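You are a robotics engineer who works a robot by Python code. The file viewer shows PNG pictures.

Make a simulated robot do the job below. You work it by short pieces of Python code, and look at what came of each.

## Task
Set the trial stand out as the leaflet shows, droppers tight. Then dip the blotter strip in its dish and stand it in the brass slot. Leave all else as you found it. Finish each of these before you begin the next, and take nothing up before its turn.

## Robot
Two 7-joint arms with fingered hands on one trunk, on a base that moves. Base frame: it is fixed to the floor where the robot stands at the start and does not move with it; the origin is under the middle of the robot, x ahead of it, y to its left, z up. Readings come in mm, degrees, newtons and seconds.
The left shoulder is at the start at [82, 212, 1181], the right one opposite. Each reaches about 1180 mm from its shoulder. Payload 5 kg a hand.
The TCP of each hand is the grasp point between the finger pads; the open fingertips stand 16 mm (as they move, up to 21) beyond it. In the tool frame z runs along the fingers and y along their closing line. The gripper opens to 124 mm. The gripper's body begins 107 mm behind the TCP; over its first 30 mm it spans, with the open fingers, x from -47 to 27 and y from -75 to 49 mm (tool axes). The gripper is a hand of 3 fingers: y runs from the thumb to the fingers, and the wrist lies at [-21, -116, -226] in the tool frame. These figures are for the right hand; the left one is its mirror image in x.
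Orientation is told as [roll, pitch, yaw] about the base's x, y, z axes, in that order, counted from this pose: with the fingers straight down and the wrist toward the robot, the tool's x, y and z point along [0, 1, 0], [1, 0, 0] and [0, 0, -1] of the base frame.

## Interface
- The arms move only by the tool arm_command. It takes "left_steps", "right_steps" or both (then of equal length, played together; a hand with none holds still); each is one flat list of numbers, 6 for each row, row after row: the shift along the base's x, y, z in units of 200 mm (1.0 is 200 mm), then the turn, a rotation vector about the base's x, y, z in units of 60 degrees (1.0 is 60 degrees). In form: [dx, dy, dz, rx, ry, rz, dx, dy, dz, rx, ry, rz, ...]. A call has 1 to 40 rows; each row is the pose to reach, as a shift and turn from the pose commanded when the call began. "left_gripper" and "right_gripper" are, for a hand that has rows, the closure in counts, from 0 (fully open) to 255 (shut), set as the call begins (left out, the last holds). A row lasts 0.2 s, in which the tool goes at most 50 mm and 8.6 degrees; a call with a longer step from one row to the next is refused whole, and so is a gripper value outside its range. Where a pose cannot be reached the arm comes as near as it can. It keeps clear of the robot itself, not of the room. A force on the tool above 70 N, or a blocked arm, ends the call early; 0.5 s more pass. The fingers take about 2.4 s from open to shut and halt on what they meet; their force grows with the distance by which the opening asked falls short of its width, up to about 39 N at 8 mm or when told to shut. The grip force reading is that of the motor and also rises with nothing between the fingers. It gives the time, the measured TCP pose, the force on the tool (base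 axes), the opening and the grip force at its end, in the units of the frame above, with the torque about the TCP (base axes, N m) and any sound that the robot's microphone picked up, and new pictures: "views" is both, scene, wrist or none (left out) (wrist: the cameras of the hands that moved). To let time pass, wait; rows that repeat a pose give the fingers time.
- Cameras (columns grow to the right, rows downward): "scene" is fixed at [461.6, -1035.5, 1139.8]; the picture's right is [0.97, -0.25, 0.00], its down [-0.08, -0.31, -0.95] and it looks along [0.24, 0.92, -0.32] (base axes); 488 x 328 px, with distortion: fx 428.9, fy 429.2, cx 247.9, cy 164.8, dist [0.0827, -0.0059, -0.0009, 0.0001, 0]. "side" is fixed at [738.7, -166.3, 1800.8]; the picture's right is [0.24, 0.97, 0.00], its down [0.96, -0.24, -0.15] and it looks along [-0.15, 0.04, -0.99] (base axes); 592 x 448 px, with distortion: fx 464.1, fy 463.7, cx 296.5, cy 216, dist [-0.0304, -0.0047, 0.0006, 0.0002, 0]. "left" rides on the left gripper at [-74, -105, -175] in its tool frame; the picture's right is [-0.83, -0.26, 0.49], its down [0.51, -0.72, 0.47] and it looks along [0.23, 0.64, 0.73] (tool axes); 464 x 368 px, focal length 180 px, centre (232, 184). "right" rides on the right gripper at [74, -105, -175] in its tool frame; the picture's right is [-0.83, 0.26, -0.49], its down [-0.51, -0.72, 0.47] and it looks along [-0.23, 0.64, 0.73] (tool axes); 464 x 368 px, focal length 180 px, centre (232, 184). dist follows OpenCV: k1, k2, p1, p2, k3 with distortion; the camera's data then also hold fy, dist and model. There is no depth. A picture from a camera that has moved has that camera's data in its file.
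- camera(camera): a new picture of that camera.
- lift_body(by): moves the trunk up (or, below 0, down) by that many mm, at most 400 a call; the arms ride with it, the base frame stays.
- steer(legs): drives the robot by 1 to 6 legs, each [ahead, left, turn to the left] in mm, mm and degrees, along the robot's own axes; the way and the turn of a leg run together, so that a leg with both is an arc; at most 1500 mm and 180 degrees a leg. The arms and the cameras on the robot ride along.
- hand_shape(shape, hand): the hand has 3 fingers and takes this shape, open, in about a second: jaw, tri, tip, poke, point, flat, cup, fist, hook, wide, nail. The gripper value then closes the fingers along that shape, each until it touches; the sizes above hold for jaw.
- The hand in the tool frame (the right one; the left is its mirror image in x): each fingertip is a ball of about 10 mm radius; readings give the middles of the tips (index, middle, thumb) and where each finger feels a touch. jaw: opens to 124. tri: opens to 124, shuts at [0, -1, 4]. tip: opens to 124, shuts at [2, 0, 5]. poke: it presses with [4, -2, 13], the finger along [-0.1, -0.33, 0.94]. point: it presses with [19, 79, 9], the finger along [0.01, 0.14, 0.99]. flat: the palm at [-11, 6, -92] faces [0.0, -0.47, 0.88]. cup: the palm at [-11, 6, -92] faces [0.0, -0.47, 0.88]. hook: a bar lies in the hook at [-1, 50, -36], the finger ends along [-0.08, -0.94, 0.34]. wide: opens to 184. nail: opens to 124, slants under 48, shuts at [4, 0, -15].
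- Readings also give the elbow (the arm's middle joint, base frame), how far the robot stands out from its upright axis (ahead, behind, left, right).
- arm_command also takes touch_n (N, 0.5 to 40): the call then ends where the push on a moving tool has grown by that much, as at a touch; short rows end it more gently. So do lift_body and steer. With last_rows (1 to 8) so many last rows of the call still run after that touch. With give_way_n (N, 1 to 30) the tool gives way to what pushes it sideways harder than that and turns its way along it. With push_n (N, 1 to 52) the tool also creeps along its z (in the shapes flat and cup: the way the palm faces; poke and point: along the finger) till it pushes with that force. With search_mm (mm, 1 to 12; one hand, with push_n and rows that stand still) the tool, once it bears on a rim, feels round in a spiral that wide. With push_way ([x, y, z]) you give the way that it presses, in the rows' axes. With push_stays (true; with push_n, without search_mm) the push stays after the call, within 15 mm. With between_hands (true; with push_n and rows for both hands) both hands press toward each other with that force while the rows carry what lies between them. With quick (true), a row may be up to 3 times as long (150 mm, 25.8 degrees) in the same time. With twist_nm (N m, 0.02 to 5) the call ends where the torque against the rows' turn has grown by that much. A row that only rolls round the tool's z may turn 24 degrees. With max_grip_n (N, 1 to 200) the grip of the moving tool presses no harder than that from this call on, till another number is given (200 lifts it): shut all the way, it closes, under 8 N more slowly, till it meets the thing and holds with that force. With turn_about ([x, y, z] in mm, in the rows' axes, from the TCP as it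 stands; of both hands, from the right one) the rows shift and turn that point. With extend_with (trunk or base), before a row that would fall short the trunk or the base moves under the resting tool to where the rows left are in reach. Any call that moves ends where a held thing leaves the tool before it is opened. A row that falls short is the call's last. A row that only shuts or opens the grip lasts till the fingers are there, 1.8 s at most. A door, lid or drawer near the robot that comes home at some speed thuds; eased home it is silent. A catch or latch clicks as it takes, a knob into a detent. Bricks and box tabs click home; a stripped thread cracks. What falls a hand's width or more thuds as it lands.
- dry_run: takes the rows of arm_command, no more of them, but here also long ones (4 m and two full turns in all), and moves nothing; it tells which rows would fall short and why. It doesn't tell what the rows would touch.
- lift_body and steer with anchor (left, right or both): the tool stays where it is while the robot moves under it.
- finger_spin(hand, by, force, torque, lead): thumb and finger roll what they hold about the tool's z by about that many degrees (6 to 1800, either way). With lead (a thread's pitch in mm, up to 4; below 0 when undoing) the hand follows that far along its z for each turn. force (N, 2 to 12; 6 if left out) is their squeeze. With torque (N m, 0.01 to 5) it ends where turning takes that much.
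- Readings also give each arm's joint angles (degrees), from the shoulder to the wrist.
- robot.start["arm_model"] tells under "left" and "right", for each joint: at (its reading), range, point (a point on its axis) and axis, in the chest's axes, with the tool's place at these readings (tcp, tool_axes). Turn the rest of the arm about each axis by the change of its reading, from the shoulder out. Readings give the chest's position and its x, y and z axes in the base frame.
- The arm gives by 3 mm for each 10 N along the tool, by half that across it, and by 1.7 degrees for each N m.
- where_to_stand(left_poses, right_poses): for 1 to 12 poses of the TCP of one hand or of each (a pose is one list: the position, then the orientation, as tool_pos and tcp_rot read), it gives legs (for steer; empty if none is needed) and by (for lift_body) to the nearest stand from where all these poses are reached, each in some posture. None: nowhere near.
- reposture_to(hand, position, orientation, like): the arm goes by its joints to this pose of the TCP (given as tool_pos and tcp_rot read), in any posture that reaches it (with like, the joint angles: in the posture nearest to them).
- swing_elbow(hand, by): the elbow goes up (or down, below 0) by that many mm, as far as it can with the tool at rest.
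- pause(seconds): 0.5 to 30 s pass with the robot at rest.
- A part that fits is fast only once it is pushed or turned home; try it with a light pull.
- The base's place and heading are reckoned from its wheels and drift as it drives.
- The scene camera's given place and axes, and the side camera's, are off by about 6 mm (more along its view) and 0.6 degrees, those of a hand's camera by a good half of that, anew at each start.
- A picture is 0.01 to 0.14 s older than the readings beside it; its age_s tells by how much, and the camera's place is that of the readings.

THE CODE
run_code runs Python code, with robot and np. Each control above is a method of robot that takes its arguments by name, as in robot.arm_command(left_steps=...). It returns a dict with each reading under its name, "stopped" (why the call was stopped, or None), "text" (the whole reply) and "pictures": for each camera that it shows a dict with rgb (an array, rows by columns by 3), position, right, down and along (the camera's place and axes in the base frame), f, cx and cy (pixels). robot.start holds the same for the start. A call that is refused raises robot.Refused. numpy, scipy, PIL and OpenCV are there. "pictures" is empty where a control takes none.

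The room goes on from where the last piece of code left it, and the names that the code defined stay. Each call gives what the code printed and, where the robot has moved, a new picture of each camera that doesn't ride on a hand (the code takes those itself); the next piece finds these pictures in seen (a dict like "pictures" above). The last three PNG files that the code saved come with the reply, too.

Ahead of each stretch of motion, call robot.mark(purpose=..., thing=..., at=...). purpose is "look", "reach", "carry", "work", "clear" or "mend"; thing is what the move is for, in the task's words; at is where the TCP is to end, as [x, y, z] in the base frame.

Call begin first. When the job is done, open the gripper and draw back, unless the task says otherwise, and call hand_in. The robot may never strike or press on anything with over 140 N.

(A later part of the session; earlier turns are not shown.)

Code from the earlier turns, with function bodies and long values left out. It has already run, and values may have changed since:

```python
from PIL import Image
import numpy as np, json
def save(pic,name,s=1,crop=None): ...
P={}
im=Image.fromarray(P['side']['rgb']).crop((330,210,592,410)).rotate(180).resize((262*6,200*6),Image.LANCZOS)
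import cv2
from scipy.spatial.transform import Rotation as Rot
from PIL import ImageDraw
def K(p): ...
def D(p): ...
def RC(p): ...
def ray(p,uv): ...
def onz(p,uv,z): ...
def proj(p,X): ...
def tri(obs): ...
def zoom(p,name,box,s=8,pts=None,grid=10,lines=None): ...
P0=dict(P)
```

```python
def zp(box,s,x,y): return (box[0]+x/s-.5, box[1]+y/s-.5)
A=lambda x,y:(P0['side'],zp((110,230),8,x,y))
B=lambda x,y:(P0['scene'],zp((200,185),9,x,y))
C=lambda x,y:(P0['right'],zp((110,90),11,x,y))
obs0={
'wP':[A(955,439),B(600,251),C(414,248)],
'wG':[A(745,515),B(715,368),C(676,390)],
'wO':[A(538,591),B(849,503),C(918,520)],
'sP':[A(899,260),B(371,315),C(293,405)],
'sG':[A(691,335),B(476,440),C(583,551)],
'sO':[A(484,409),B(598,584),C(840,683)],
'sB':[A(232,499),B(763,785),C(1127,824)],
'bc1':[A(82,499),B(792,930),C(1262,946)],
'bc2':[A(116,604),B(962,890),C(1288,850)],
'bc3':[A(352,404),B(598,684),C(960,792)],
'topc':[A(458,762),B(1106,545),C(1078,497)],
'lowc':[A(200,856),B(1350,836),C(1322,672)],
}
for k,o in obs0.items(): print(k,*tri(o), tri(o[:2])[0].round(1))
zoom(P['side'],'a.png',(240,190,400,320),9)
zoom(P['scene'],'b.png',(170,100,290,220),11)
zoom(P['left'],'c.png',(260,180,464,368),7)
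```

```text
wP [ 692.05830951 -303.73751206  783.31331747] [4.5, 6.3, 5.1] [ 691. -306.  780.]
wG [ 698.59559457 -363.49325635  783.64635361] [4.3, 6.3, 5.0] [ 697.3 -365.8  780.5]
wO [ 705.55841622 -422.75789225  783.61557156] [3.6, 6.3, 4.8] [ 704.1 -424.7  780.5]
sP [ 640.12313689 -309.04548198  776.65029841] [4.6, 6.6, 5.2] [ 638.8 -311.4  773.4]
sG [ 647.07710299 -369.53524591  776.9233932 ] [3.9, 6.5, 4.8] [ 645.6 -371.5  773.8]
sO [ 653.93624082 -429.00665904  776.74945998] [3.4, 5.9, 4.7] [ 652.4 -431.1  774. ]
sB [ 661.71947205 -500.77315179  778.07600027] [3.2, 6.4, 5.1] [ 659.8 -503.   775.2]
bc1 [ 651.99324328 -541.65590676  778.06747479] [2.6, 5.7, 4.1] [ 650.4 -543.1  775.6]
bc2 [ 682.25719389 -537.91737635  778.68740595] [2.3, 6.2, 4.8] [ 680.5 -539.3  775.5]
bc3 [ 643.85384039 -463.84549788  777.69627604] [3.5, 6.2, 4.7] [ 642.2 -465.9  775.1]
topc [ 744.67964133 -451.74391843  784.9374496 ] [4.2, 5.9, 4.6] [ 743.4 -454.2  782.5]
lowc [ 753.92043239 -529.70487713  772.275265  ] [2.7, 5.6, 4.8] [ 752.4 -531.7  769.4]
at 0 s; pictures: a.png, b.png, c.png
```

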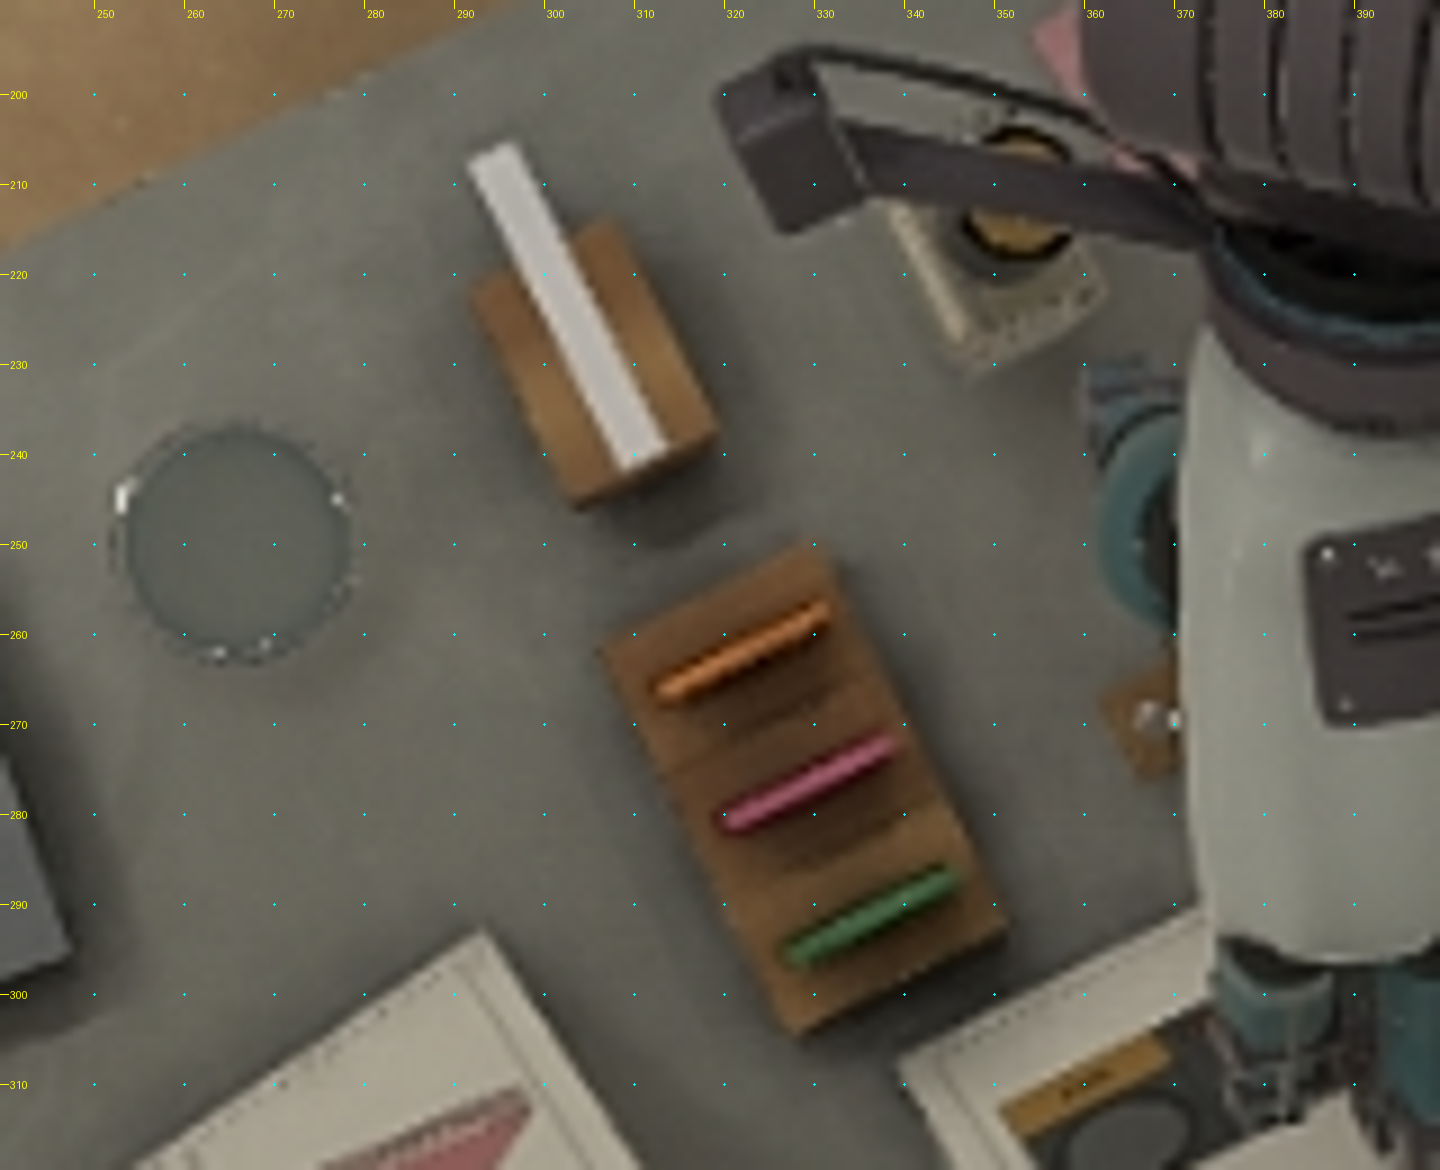

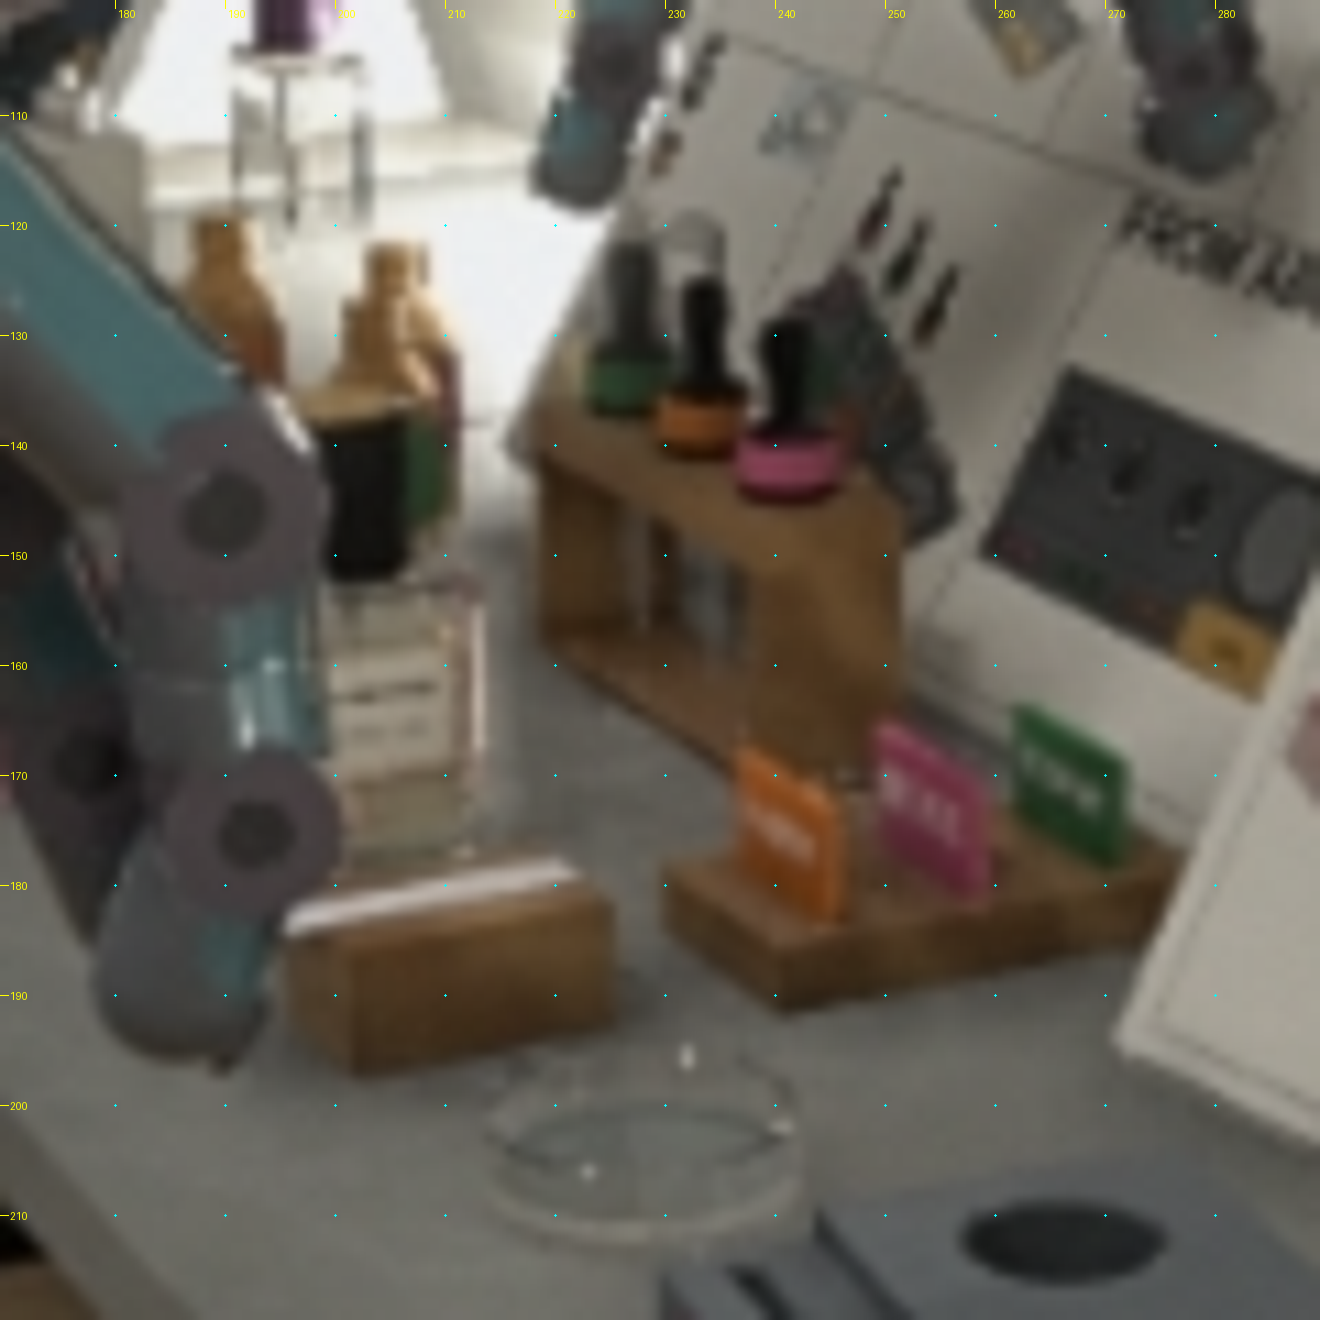

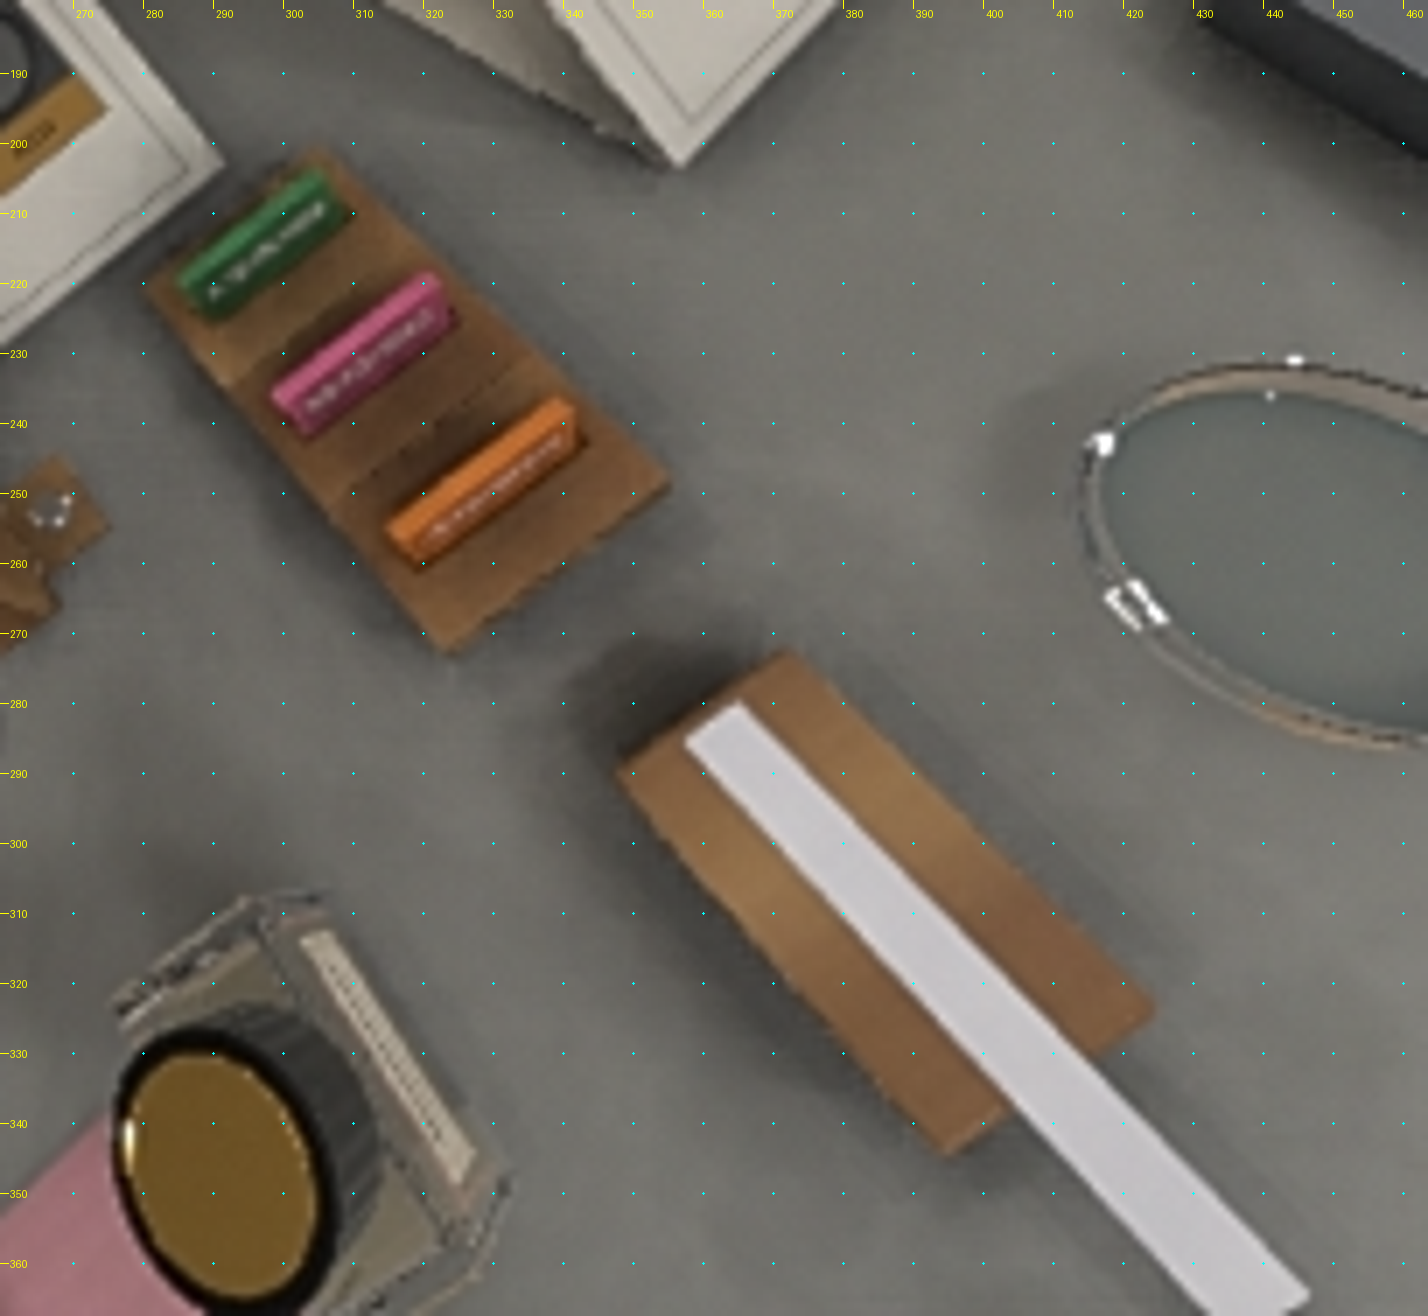

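```python
A=lambda x,y:(P0['side'],zp((240,190),9,x,y))
B=lambda x,y:(P0['scene'],zp((170,100),11,x,y))
C=lambda x,y:(P0['left'],zp((260,180),7,x,y))
obs0.update({
'rk1':[A(598,653),B(785,965),C(672,480)],
'rk2':[A(820,543),B(662,868),C(447,657)],
'rk3':[A(1010,927),C(141,288)],
'rk4':[A(793,1038),C(318,144)],
'bl1':[A(467,290),B(356,962),C(1158,1012)],
'bl2':[A(577,513),B(614,902),C(788,646)],
'bl3':[A(722,434),C(615,773)],
'bl4':[A(610,214),C(947,1159)],
'st1':[A(622,474),C(739,702)],
'st2':[A(668,451),C(684,741)],
'st3':[A(467,163),C(1310,1295)],
'pc':[A(483,928),B(1116,1042),C(680,168)],
'tc':[A(895,1062),C(225,163)],
'cO':[A(744,650),B(790,772),C(474,464)],
'cP':[A(809,782),B(933,745),C(354,338)],
'cG':[A(872,915),B(1072,728),C(250,229)],
'perf':[A(1018,194),B(355,400),C(222,1177)],
})
for k,o in obs0.items(): print(k,tri(o)[0].round(1),tri(o)[1])
zoom(P['side'],'a.png',(400,150,560,280),9)
zoom(P['left'],'b.png',(110,230,290,368),8)
zoom(P['right'],'c.png',(0,0,130,130),10)
```

```text
wP [ 692.1 -303.7  783.3] [4.5, 6.3, 5.1]
wG [ 698.6 -363.5  783.6] [4.3, 6.3, 5.0]
wO [ 705.6 -422.8  783.6] [3.6, 6.3, 4.8]
sP [ 640.1 -309.   776.7] [4.6, 6.6, 5.2]
sG [ 647.1 -369.5  776.9] [3.9, 6.5, 4.8]
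sO [ 653.9 -429.   776.7] [3.4, 5.9, 4.7]
sB [ 661.7 -500.8  778.1] [3.2, 6.4, 5.1]
bc1 [ 652.  -541.7  778.1] [2.6, 5.7, 4.1]
bc2 [ 682.3 -537.9  778.7] [2.3, 6.2, 4.8]
bc3 [ 643.9 -463.8  777.7] [3.5, 6.2, 4.7]
topc [ 744.7 -451.7  784.9] [4.2, 5.9, 4.6]
lowc [ 753.9 -529.7  772.3] [2.7, 5.6, 4.8]
rk1 [ 686.  -130.1  765.9] [2.5, 7.8, 6.1]
rk2 [672.2 -70.7 767.1] [2.6, 8.0, 5.6]
rk3 [776.1 -51.1 783.9] [1.3, 1.3]
rk4 [ 789.5 -108.1  781.4] [1.5, 1.5]
bl1 [ 592.3 -140.2  778.1] [2.3, 6.9, 5.6]
bl2 [ 651.2 -127.2  781.8] [3.5, 9.1, 6.2]
bl3 [646.9 -90.  805. ] [2.1, 2.1]
bl4 [ 582.9 -101.8  756. ] [2.7, 2.7]
st1 [ 650.  -115.   791.8] [2.5, 2.5]
st2 [ 647.6 -103.1  797.8] [2.4, 2.4]
st3 [ 561.2 -134.5  760. ] [1.8, 1.8]
pc [ 745.1 -173.8  760.9] [2.1, 7.1, 6.1]
tc [801.2 -85.4 773.6] [1.2, 1.2]
cO [695.8 -96.9 797.8] [2.3, 8.5, 7.4]
cP [729.5 -89.7 799.1] [2.7, 8.0, 6.5]
cG [763.4 -82.6 798.4] [2.9, 7.9, 6.5]
perf [613.6 -14.9 863.5] [2.3, 6.3, 5.8]
at 0 s; pictures: a.png, b.png, c.png
```

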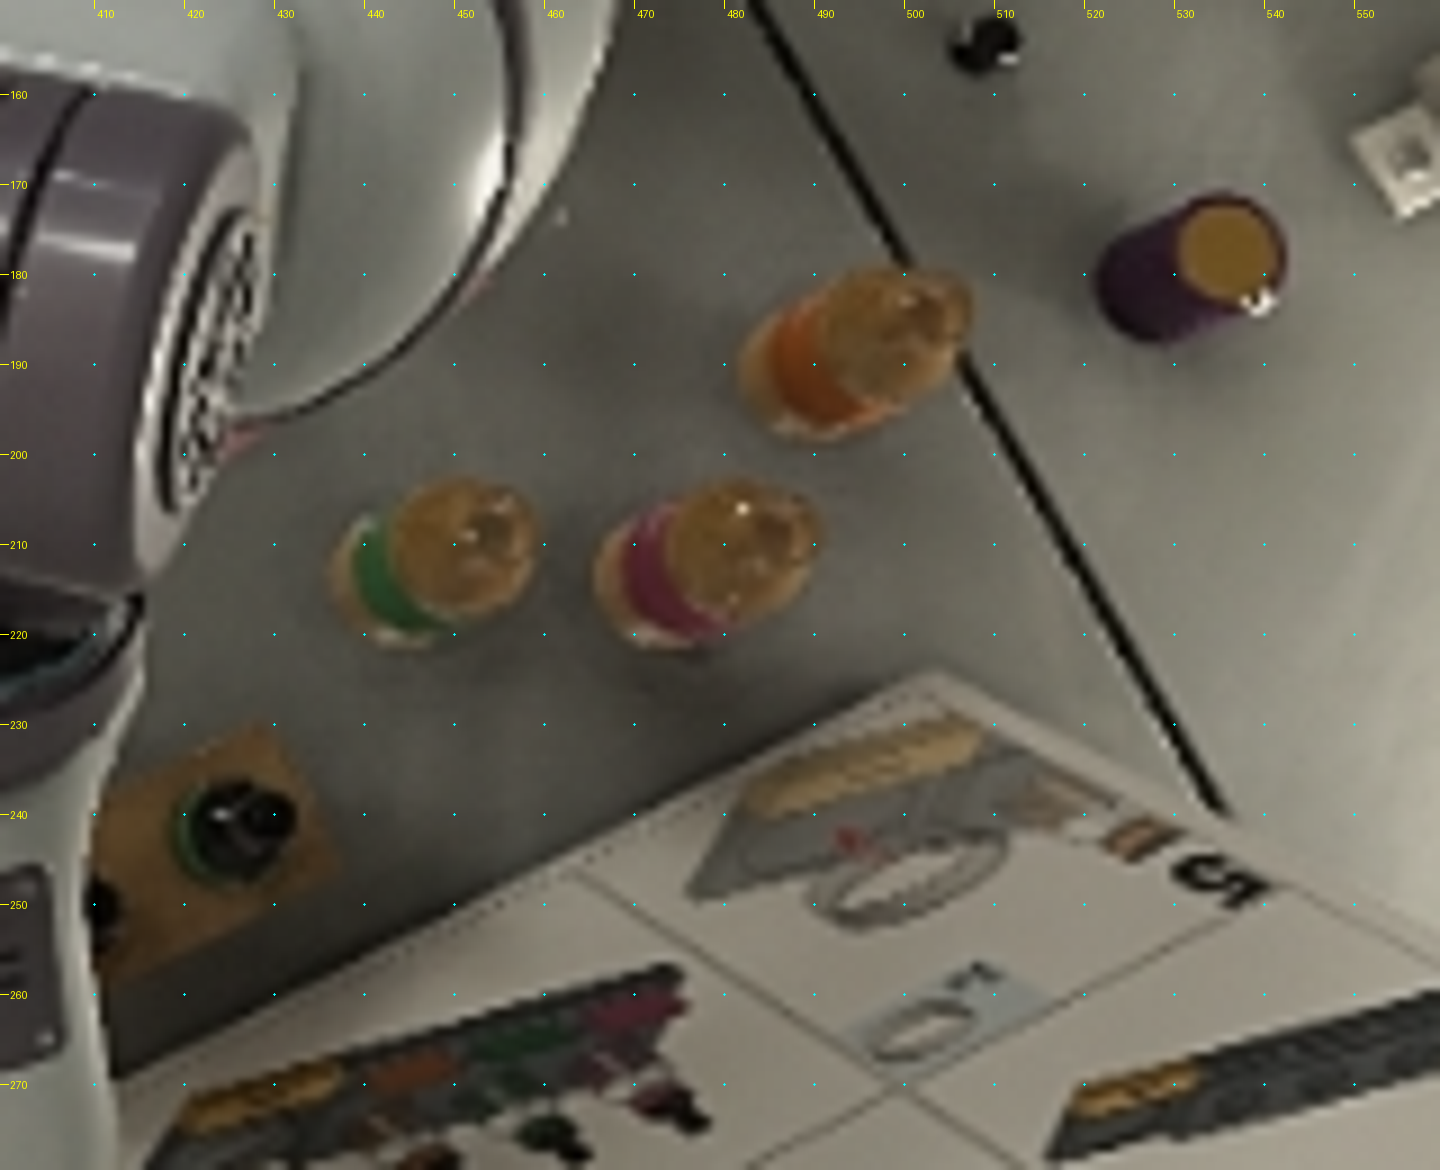

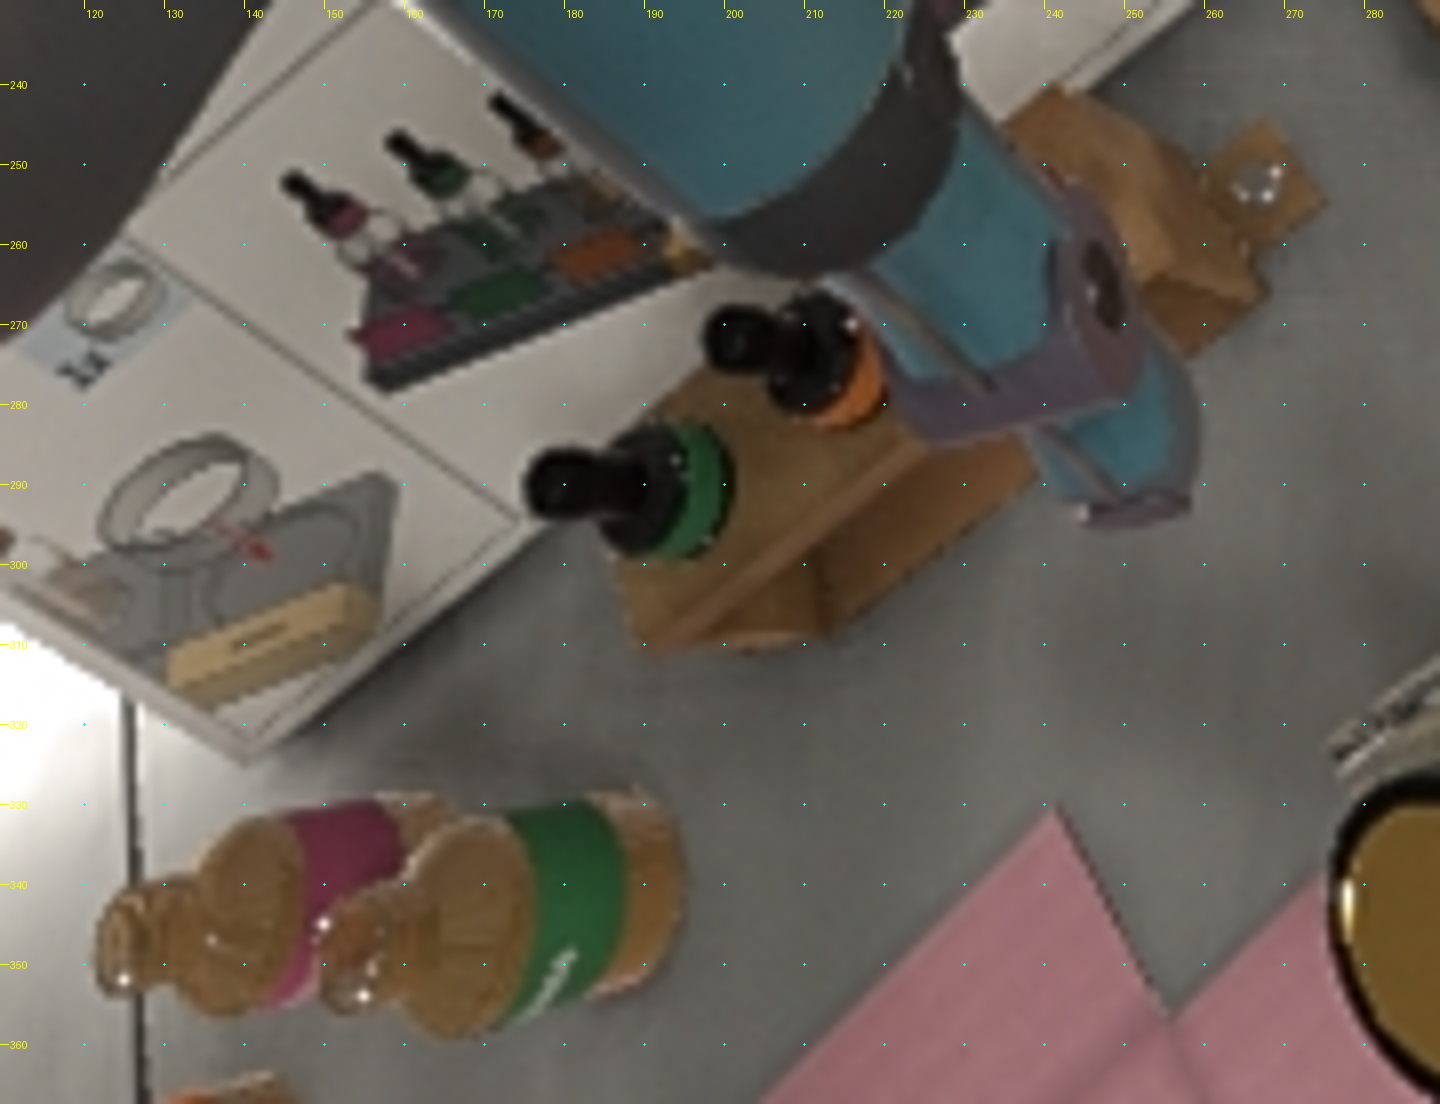

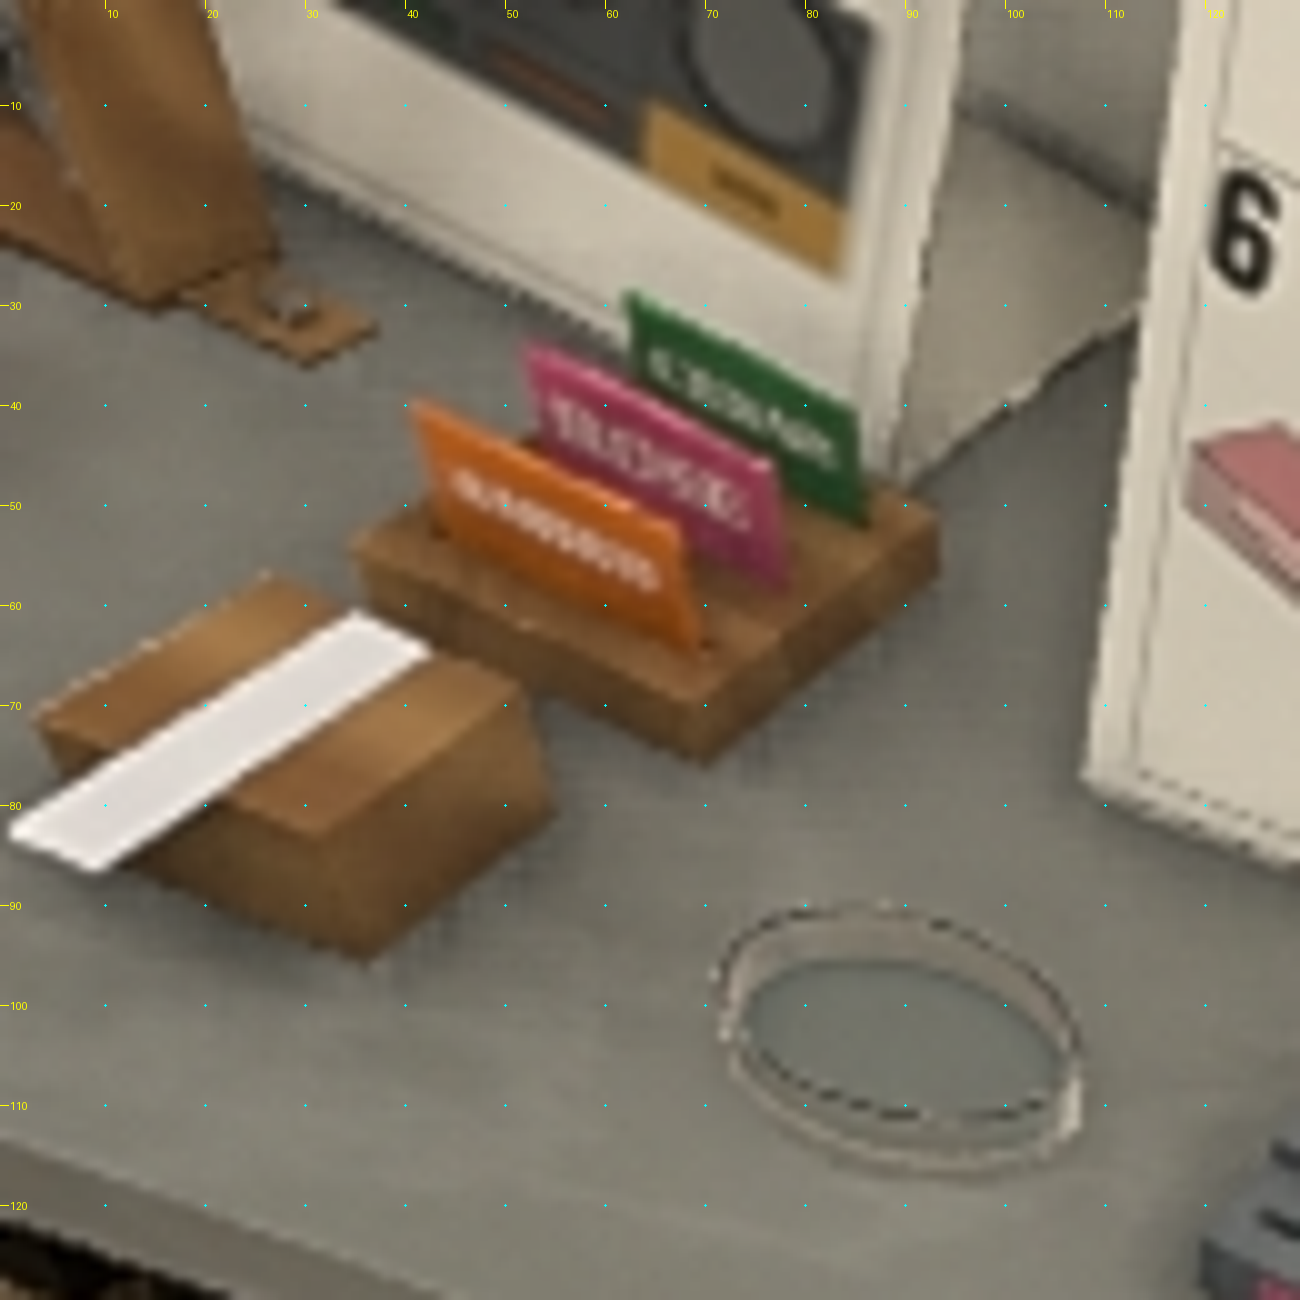

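```python
from scipy.optimize import least_squares
for c in P0: P0[c]['cam']=c
Rr=lambda x,y:(P0['right'],zp((0,0),10,x,y))
As=lambda x,y:(P0['side'],zp((400,150),9,x,y))
Lb=lambda x,y:(P0['left'],zp((110,230),8,x,y))
B=lambda x,y:(P0['scene'],zp((170,100),11,x,y))
obs0['rk1'].append(Rr(700,705)); obs0['rk2'].append(Rr(348,545)); obs0['rk4'].append(Rr(940,520))
obs0['bl1'].append(Rr(316,838)); obs0['bl2'].append(Rr(520,684)); obs0['bl3'].append(Rr(270,568)); obs0['bl4'].append(Rr(28,720))
obs0['st1'].append(Rr(432,650)); obs0['st2'].append(Rr(354,610)); obs0['st3'].append(Rr(94,874))
obs0['pc'].append(Rr(1082,775))
obs0['cO'].append(Rr(545,465)); obs0['cP'].append(Rr(650,403)); obs0['cG'].append(Rr(742,350))
obs0['tc2']=[As(935,668),Lb(243,765),B(505,440)]
obs0['bP']=[As(778,536),Lb(125,940)]
obs0['bG']=[As(493,531),Lb(357,955),B(397,252)]
obs0['bO']=[As(930,313),B(220,223)]
obs0['dG']=[As(268,812),Lb(560,482),B(630,250)]
obs0['dO']=[Lb(735,338),B(703,288)]
obs0['tab']=[Lb(1329,203),Rr(382,325)]
obs0['tab2']=[Lb(1267,117),Rr(268,270)]
del obs0['tab2']
OBS={k:list(v) for k,v in obs0.items()}
CAMS=['scene','side','left','right']
CAL={c:np.zeros(6) for c in CAMS}
def corr(p,cal=None):
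    cal=(CAL if cal is None else cal)[p['cam']]
    q=dict(p); R=RC(p); R2=R@Rot.from_rotvec(np.radians(cal[3:])).as_matrix()
    q['position']=np.array(p['position'])+R@cal[:3]
    q['right'],q['down'],q['along']=R2.T
    return q
SIG={'scene':np.array([4,4,7,.4,.4,.4]),'side':np.array([4,4,7,.4,.4,.4]),'left':np.array([2,2,3.5,.25,.25,.25]),'right':np.array([2,2,3.5,.25,.25,.25])}
KNOWN={}  # name -> (xyz, sigma)
def fproj(q,X):
    c=(X-q['position'])@np.array([q['right'],q['down'],q['along']]).T
    x,y=c[0]/c[2],c[1]/c[2]; k=D(q); r2=x*x+y*y; g=1+k[0]*r2+k[1]*r2*r2
    return np.array([q['f']*(x*g+2*k[2]*x*y+k[3]*(r2+2*x*x))+q['cx'], q.get('fy',q['f'])*(y*g+k[2]*(r2+2*y*y)+2*k[3]*x*y)+q['cy']])
PT={}
def BA(verbose=True,sp=0.5):
    names=[k for k in OBS if len(OBS[k])>1 or k in KNOWN]
    X0=[KNOWN[k][0] if k in KNOWN and len(OBS[k])<2 else tri([(corr(p),uv) for p,uv in OBS[k]])[0] for k in names]
    x0=np.concatenate([CAL[c] for c in CAMS]+X0)
    def res(x):
        cal={c:x[6*i:6*i+6] for i,c in enumerate(CAMS)}; r=[cal[c]/SIG[c] for c in CAMS]; cache={}
        for j,k in enumerate(names):
            X=x[24+3*j:27+3*j]
            for p,uv in OBS[k]:
                if id(p) not in cache: cache[id(p)]=corr(p,cal)
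                r.append((fproj(cache[id(p)],X)-uv)/sp)
            if k in KNOWN: r.append((X-KNOWN[k][0])/KNOWN[k][1])
        return np.concatenate(r)
    s=least_squares(res,x0,loss='soft_l1',f_scale=1.5)
    for i,c in enumerate(CAMS): CAL[c]=s.x[6*i:6*i+6]
    for j,k in enumerate(names):
        PT[k]=s.x[24+3*j:27+3*j]
        if verbose: print(k,PT[k].round(1),[(p['cam'][:2],)+tuple(float(a) for a in (fproj(corr(p),PT[k])-uv).round(1)) for p,uv in OBS[k]])
    for c in CAMS: print(c,CAL[c].round(2))
BA()
```

```text
wP [ 695.6 -305.   784.9] [('si', -0.0, -0.0), ('sc', -0.0, 0.1), ('ri', -0.0, -0.1)]
wG [ 701.7 -364.7  785.4] [('si', -0.0, -0.1), ('sc', 0.1, 0.0), ('ri', 0.0, -0.1)]
wO [ 708.2 -423.8  785.4] [('si', -0.1, -0.0), ('sc', 0.1, -0.0), ('ri', -0.1, -0.0)]
sP [ 643.7 -310.2  778.6] [('si', -0.1, -0.1), ('sc', 0.2, 0.0), ('ri', -0.1, -0.0)]
sG [ 650.1 -370.5  779. ] [('si', -0.2, -0.0), ('sc', 0.2, 0.0), ('ri', -0.3, -0.1)]
sO [ 656.7 -429.8  779. ] [('si', -0.1, 0.2), ('sc', -0.1, 0.0), ('ri', -0.1, -0.0)]
sB [ 663.8 -501.3  780.2] [('si', 0.1, -0.0), ('sc', 0.1, -0.1), ('ri', -0.0, 0.3)]
bc1 [ 654.1 -541.7  780.6] [('si', -0.1, 0.1), ('sc', -0.1, 0.0), ('ri', -0.1, -0.1)]
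bc2 [ 684.2 -538.2  780.7] [('si', -0.2, 0.1), ('sc', 0.0, -0.1), ('ri', -0.3, 0.1)]
bc3 [ 646.3 -464.4  780.1] [('si', -0.0, -0.0), ('sc', 0.1, -0.0), ('ri', -0.1, 0.0)]
topc [ 747.1 -453.   786.9] [('si', 0.2, -0.3), ('sc', 0.1, 0.1), ('ri', 0.3, -0.1)]
lowc [ 755.9 -530.6  774.2] [('si', 0.0, 0.3), ('sc', -0.2, 0.0), ('ri', 0.1, 0.1)]
rk1 [ 688.1 -129.7  771.7] [('si', 0.1, -0.2), ('sc', -0.1, -0.4), ('le', -0.1, -0.3), ('ri', -0.1, 0.6)]
rk2 [674.2 -70.9 772.4] [('si', -0.5, -0.5), ('sc', -0.2, 0.1), ('le', -0.3, -0.3), ('ri', -0.1, 0.1)]
rk3 [777.5 -48.7 774.2] [('si', 0.1, -0.0), ('le', 0.1, -0.1)]
rk4 [ 790.7 -107.1  772.9] [('si', -0.1, 0.1), ('le', -0.0, 0.3), ('ri', 0.2, -0.2)]
bl1 [ 594.8 -139.2  785.3] [('si', 0.3, -0.1), ('sc', -0.5, -0.3), ('le', 0.0, -0.3), ('ri', -0.0, 0.3)]
bl2 [ 653.2 -126.5  787.5] [('si', 0.1, -0.9), ('sc', 0.4, -0.1), ('le', -0.1, 0.2), ('ri', 0.4, 0.0)]
bl3 [644.7 -88.1 787.7] [('si', -0.1, -0.0), ('le', -0.1, 0.2), ('ri', 0.3, -0.1)]
bl4 [ 585.9 -101.   785.4] [('si', 0.1, 0.4), ('le', 0.1, 0.0), ('ri', -0.1, 0.0)]
st1 [ 648.1 -113.9  787.6] [('si', 0.1, -0.1), ('le', -0.0, 0.0), ('ri', 0.1, -0.0)]
st2 [ 645.6 -101.9  788.3] [('si', -0.0, -0.0), ('le', -0.0, 0.0), ('ri', 0.0, -0.0)]
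st3 [ 564.4 -131.9  786.3] [('si', 0.2, 0.1), ('le', 0.0, 0.0), ('ri', 0.0, 0.0)]
pc [ 747.2 -173.5  764.7] [('si', 0.1, 0.2), ('sc', -0.3, -0.1), ('le', 0.0, 0.0), ('ri', 0.1, 0.1)]
tc [802.5 -83.9 765.9] [('si', -0.1, 0.0), ('le', -0.1, 0.0)]
cO [698.4 -96.3 801. ] [('si', 0.3, 0.3), ('sc', 0.3, 0.2), ('le', 0.3, 0.7), ('ri', 0.4, -0.5)]
cP [732.1 -89.3 801.6] [('si', 0.2, 0.1), ('sc', 0.1, 0.4), ('le', 0.2, 0.1), ('ri', 0.1, -0.4)]
cG [766.  -82.1 801. ] [('si', 0.5, -0.0), ('sc', -0.0, 0.1), ('le', 0.3, 0.0), ('ri', 0.2, -0.1)]
perf [615.9 -15.1 869.5] [('si', 0.1, 0.1), ('sc', -1.0, -0.1), ('le', 0.0, -0.2)]
tc2 [714.1 328.2 763.6] [('si', 0.2, 0.5), ('le', 0.5, 0.4), ('sc', -0.1, -0.6)]
bP [675.4 264.5 842.2] [('si', -0.0, -0.3), ('le', 0.0, -0.2)]
bG [658.7 196.1 846.6] [('si', -0.7, 0.0), ('le', -1.3, -0.4), ('sc', -1.2, 2.0)]
bO [632.1 320.1 834.5] [('si', -0.0, -0.3), ('sc', 0.4, 0.1)]
dG [711.3 120.2 867.2] [('si', -0.3, 0.7), ('le', -0.2, 0.6), ('sc', 0.5, 0.1)]
dO [721.   76.1 867.6] [('le', 0.1, 0.3), ('sc', 0.8, -0.1)]
tab [731.2 -16.8 769.2] [('le', 0.2, -3.0), ('ri', -5.0, 0.3)]
scene [ 3.66 -3.16  3.97  0.13  0.36  0.06]
side [ 1.66 -0.18 -3.45  0.01  0.05  0.1 ]
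left [-0.07  0.97 -4.04 -0.12  0.01  0.02]
right [ 0.31  0.85  6.39 -0.08  0.11  0.2 ]
at 0 s; pictures: none, as the robot has not moved
```

```python
del OBS['tab']; OBS['bG']=OBS['bG'][:2]
BA(False)
for k in ['bP','bG','bO','dG','dO','wP','wG','wO']: print(k,PT[k].round(1))
R0=np.array([[0,1,0],[1,0,0],[0,0,-1.]]).T
def Rof(rpy): return Rot.from_euler('xyz',rpy,degrees=True).as_matrix()@R0
def rpyof(R): return Rot.from_matrix(R@R0.T).as_euler('xyz',degrees=True)
AM=robot.start['arm_model']
ST=dict(robot.start)
def FK(h,q,st=None):
    st=st or ST; m=AM[h]; T=np.eye(4); pts=[]
    for i in range(7):
        a=np.array(m['axis'][i]); a=a/np.linalg.norm(a); p=np.array(m['point'][i])
        pts.append(T[:3,:3]@p+T[:3,3])
        R=Rot.from_rotvec(a*np.radians(q[i]-m['at'][i])).as_matrix(); M=np.eye(4); M[:3,:3]=R; M[:3,3]=p-R@p; T=T@M
    Cx=np.array(st['chest axes']).T; c=np.array(st['chest position'])
    return c+Cx@(T[:3,:3]@np.array(m['tcp'])+T[:3,3]), Cx@T[:3,:3]@np.array(m['tool_axes']).T, [c+Cx@p for p in pts]
def IK(h,pos,R,q0,w=0.02,elbz=None):
    lo,hi=np.array(AM[h]['range']).T
    def f(q):
        p,Rq,pts=FK(h,q)
        r=[p-pos,np.degrees(Rot.from_matrix(Rq@R.T).as_rotvec())*3,w*(q-q0)]
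        if elbz is not None: r.append([0.05*(pts[3][2]-elbz)])
        return np.concatenate(r)
    s=least_squares(f,np.clip(q0,lo+1,hi-1),bounds=(lo,hi)); r=f(s.x)
    return s.x,np.linalg.norm(r[:6]),FK(h,s.x)[2][3]
ql=np.array(ST['left_joint angles']); qr=np.array(ST['right_joint angles'])
print(FK('left',ql)[0],FK('left',ql)[2][3],FK('left',ql)[2][5])
for tgt,yaw in [([632,320,812],0),([632,320,812],-30),([708,-424,815],0),([708,-424,815],-30),([708,-424,840],-60)]:
    for ez in [None,1000,1200,1400]:
        q,e,el=IK('left',np.array(tgt),Rof([0,0,yaw]),ql,elbz=ez); print(tgt,yaw,ez,q.round(0),round(e,1),el.round(0))
r=robot.dry_run(left_steps=[(632-743)/200,(320+15)/200,0,0,0,0, (632-743)/200,(320+15)/200,-110/200,0,0,0])
print(r['text'])
```

```text
scene [ 4.24 -2.99  3.4   0.18  0.34  0.2 ]
side [ 0.86 -0.15 -3.79  0.01  0.08  0.09]
left [-0.1   1.08 -4.06 -0.11  0.02 -0.11]
right [ 0.17  0.71  5.91 -0.11  0.15  0.3 ]
bP [675.1 265.  841.1]
bG [658.  200.  839.9]
bO [632.3 319.1 836.5]
dG [711.1 119.4 867.9]
dO [720.4  74.8 868.9]
wP [ 695.7 -305.2  785.5]
wG [ 701.7 -364.9  785.9]
wO [ 708.2 -424.   785.8]
[744.3863161  -14.59775054 921.70156655] [425.61175916 262.58820815 848.22090118] [ 628.69046659    6.43413181 1147.32654708]
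[632, 320, 812] 0 None [ 39.  31.   1. 127.  27. -94.  18.] 0.0 [175. 459. 780.]
[632, 320, 812] 0 1000 [ 54.  66. -33. 127.  40. -72.  50.] 0.0 [193. 641. 999.]
[632, 320, 812] 0 1200 [ 131.   73. -121.  127.   41.  -54.   73.] 0.0 [ 249.  661. 1189.]
[632, 320, 812] 0 1400 [ 152.   66. -147.  127.   39.  -47.   84.] 0.5 [ 280.  641. 1261.]
[632, 320, 812] -30 None [ 41.  30.   7. 121.  48. -93. -13.] 0.0 [186. 457. 781.]
[632, 320, 812] -30 1000 [ 50.  67. -25. 121.  62. -60.  10.] 0.0 [178. 645. 999.]
[632, 320, 812] -30 1200 [ 131.   76. -121.  121.   65.  -36.   26.] 0.0 [ 227.  669. 1187.]
[632, 320, 812] -30 1400 [ 153.   70. -147.  121.   63.  -28.   33.] 0.5 [ 252.  655. 1249.]
[708, -424, 815] 0 None [ 83. -23. -62.  66.   3. -93.  64.] 0.0 [431.  -5. 930.]
[708, -424, 815] 0 1000 [ 96. -19. -77.  66.  23. -91.  77.] 0.0 [485.  25. 996.]
[708, -424, 815] 0 1200 [ 125.  -21. -114.   66.   64.  -70.   99.] 0.0 [ 517.    7. 1193.]
[708, -424, 815] 0 1400 [ 129.  -23. -119.   67.   70.  -65.  101.] 1.5 [ 510.   -5. 1223.]
[708, -424, 815] -30 None [ 77. -21. -53.  72.   8. -82.  30.] 0.0 [414.  16. 892.]
[708, -424, 815] -30 1000 [ 97. -12. -78.  72.  33. -74.  52.] 0.0 [506.  79. 997.]
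[708, -424, 815] -30 1200 [ 125.  -14. -113.   72.   63.  -52.   73.] 0.0 [ 538.   61. 1193.]
[708, -424, 815] -30 1400 [ 139.  -23. -132.   72.   80.  -35.   82.] 0.5 [ 500.   -0. 1290.]
[708, -424, 840] -60 None [ 80. -20. -47.  70.  28. -78.  -2.] 0.0 [432.  26. 907.]
[708, -424, 840] -60 1000 [ 97. -10. -71.  70.  50. -65.  14.] 0.0 [511.  95. 997.]
[708, -424, 840] -60 1200 [ 124.  -10. -109.   70.   82.  -38.   29.] 0.0 [ 548.   94. 1193.]
[708, -424, 840] -60 1400 [ 144.  -23. -139.   70.  130.  -14.   14.] 0.3 [ 491.    3. 1322.]
every row is in reach
left fingertips at the last pose, as now bent (base frame): [[704.0, 312.0, 808.0], [704.0, 337.0, 807.0], [561.0, 321.0, 811.0]]
at 0 s; pictures: scene, side
```

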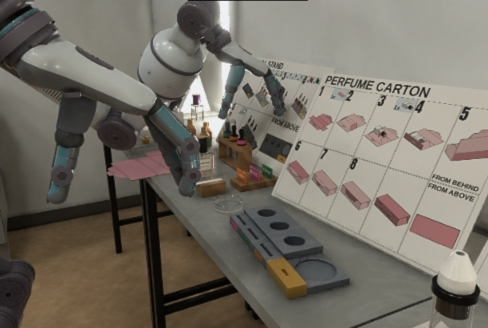

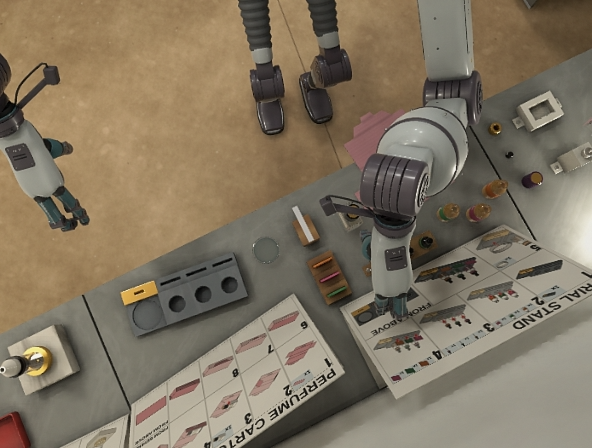

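```python
def circ(c,r,z,n=40): 
    t=np.linspace(0,2*np.pi,n); return np.c_[c[0]+r*np.cos(t),c[1]+r*np.sin(t),np.full(n,z)]
def ov(p,name,box,s,curves,pts=None,grid=10):
    q=corr(p); zoom(p,name,box,s,lines=[proj(q,c) for c in curves],pts=None if pts is None else proj(q,pts),grid=grid)
B=lambda x,y:(P0['scene'],zp((200,185),9,x,y))
q=corr(P0['scene'])
# table height from the brass corner (bottom), rack corner, block corner
def zbelow(q,uv,xy):
    o,d=ray(q,uv); t=((np.array(xy[:2])-o[:2])@d[:2])/(d[:2]@d[:2]); return (o+t*d)[2]
print(zbelow(q,B(792,1025)[1],PT['bc1']),zbelow(q,B(1350,895)[1],PT['lowc']),zbelow(q,zp((170,100),11,356,1078),PT['bl1']),zbelow(q,zp((170,100),11,785,1014),PT['rk1']))
print(zbelow(corr(P0['right']),Rr(366,966)[1],PT['bl1']),zbelow(corr(P0['right']),Rr(703,768)[1],PT['rk1']))
def bottle(c,z0=761): return [circ(c,16.5,z0),circ(c,16.5,z0+14),circ(c,16.5,z0+44),circ(c,16.5,z0+52),circ(c,8.5,z0+65),circ(c,8.5,z0+79)]
cv=bottle(PT['bG'])+bottle(PT['bP'])+bottle(PT['bO'])
ov(P0['left'],'a.png',(110,310,210,368),14,cv)
ov(P0['side'],'b.png',(430,170,520,230),14,cv)
ov(P0['scene'],'c.png',(180,110,260,175),14,cv)
```

```text
763.6357630941775 763.1598287724698 759.9853528555615 760.4247351980346
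758.6666072547026 758.7540349891556
at 0 s; pictures: a.png, b.png, c.png
```

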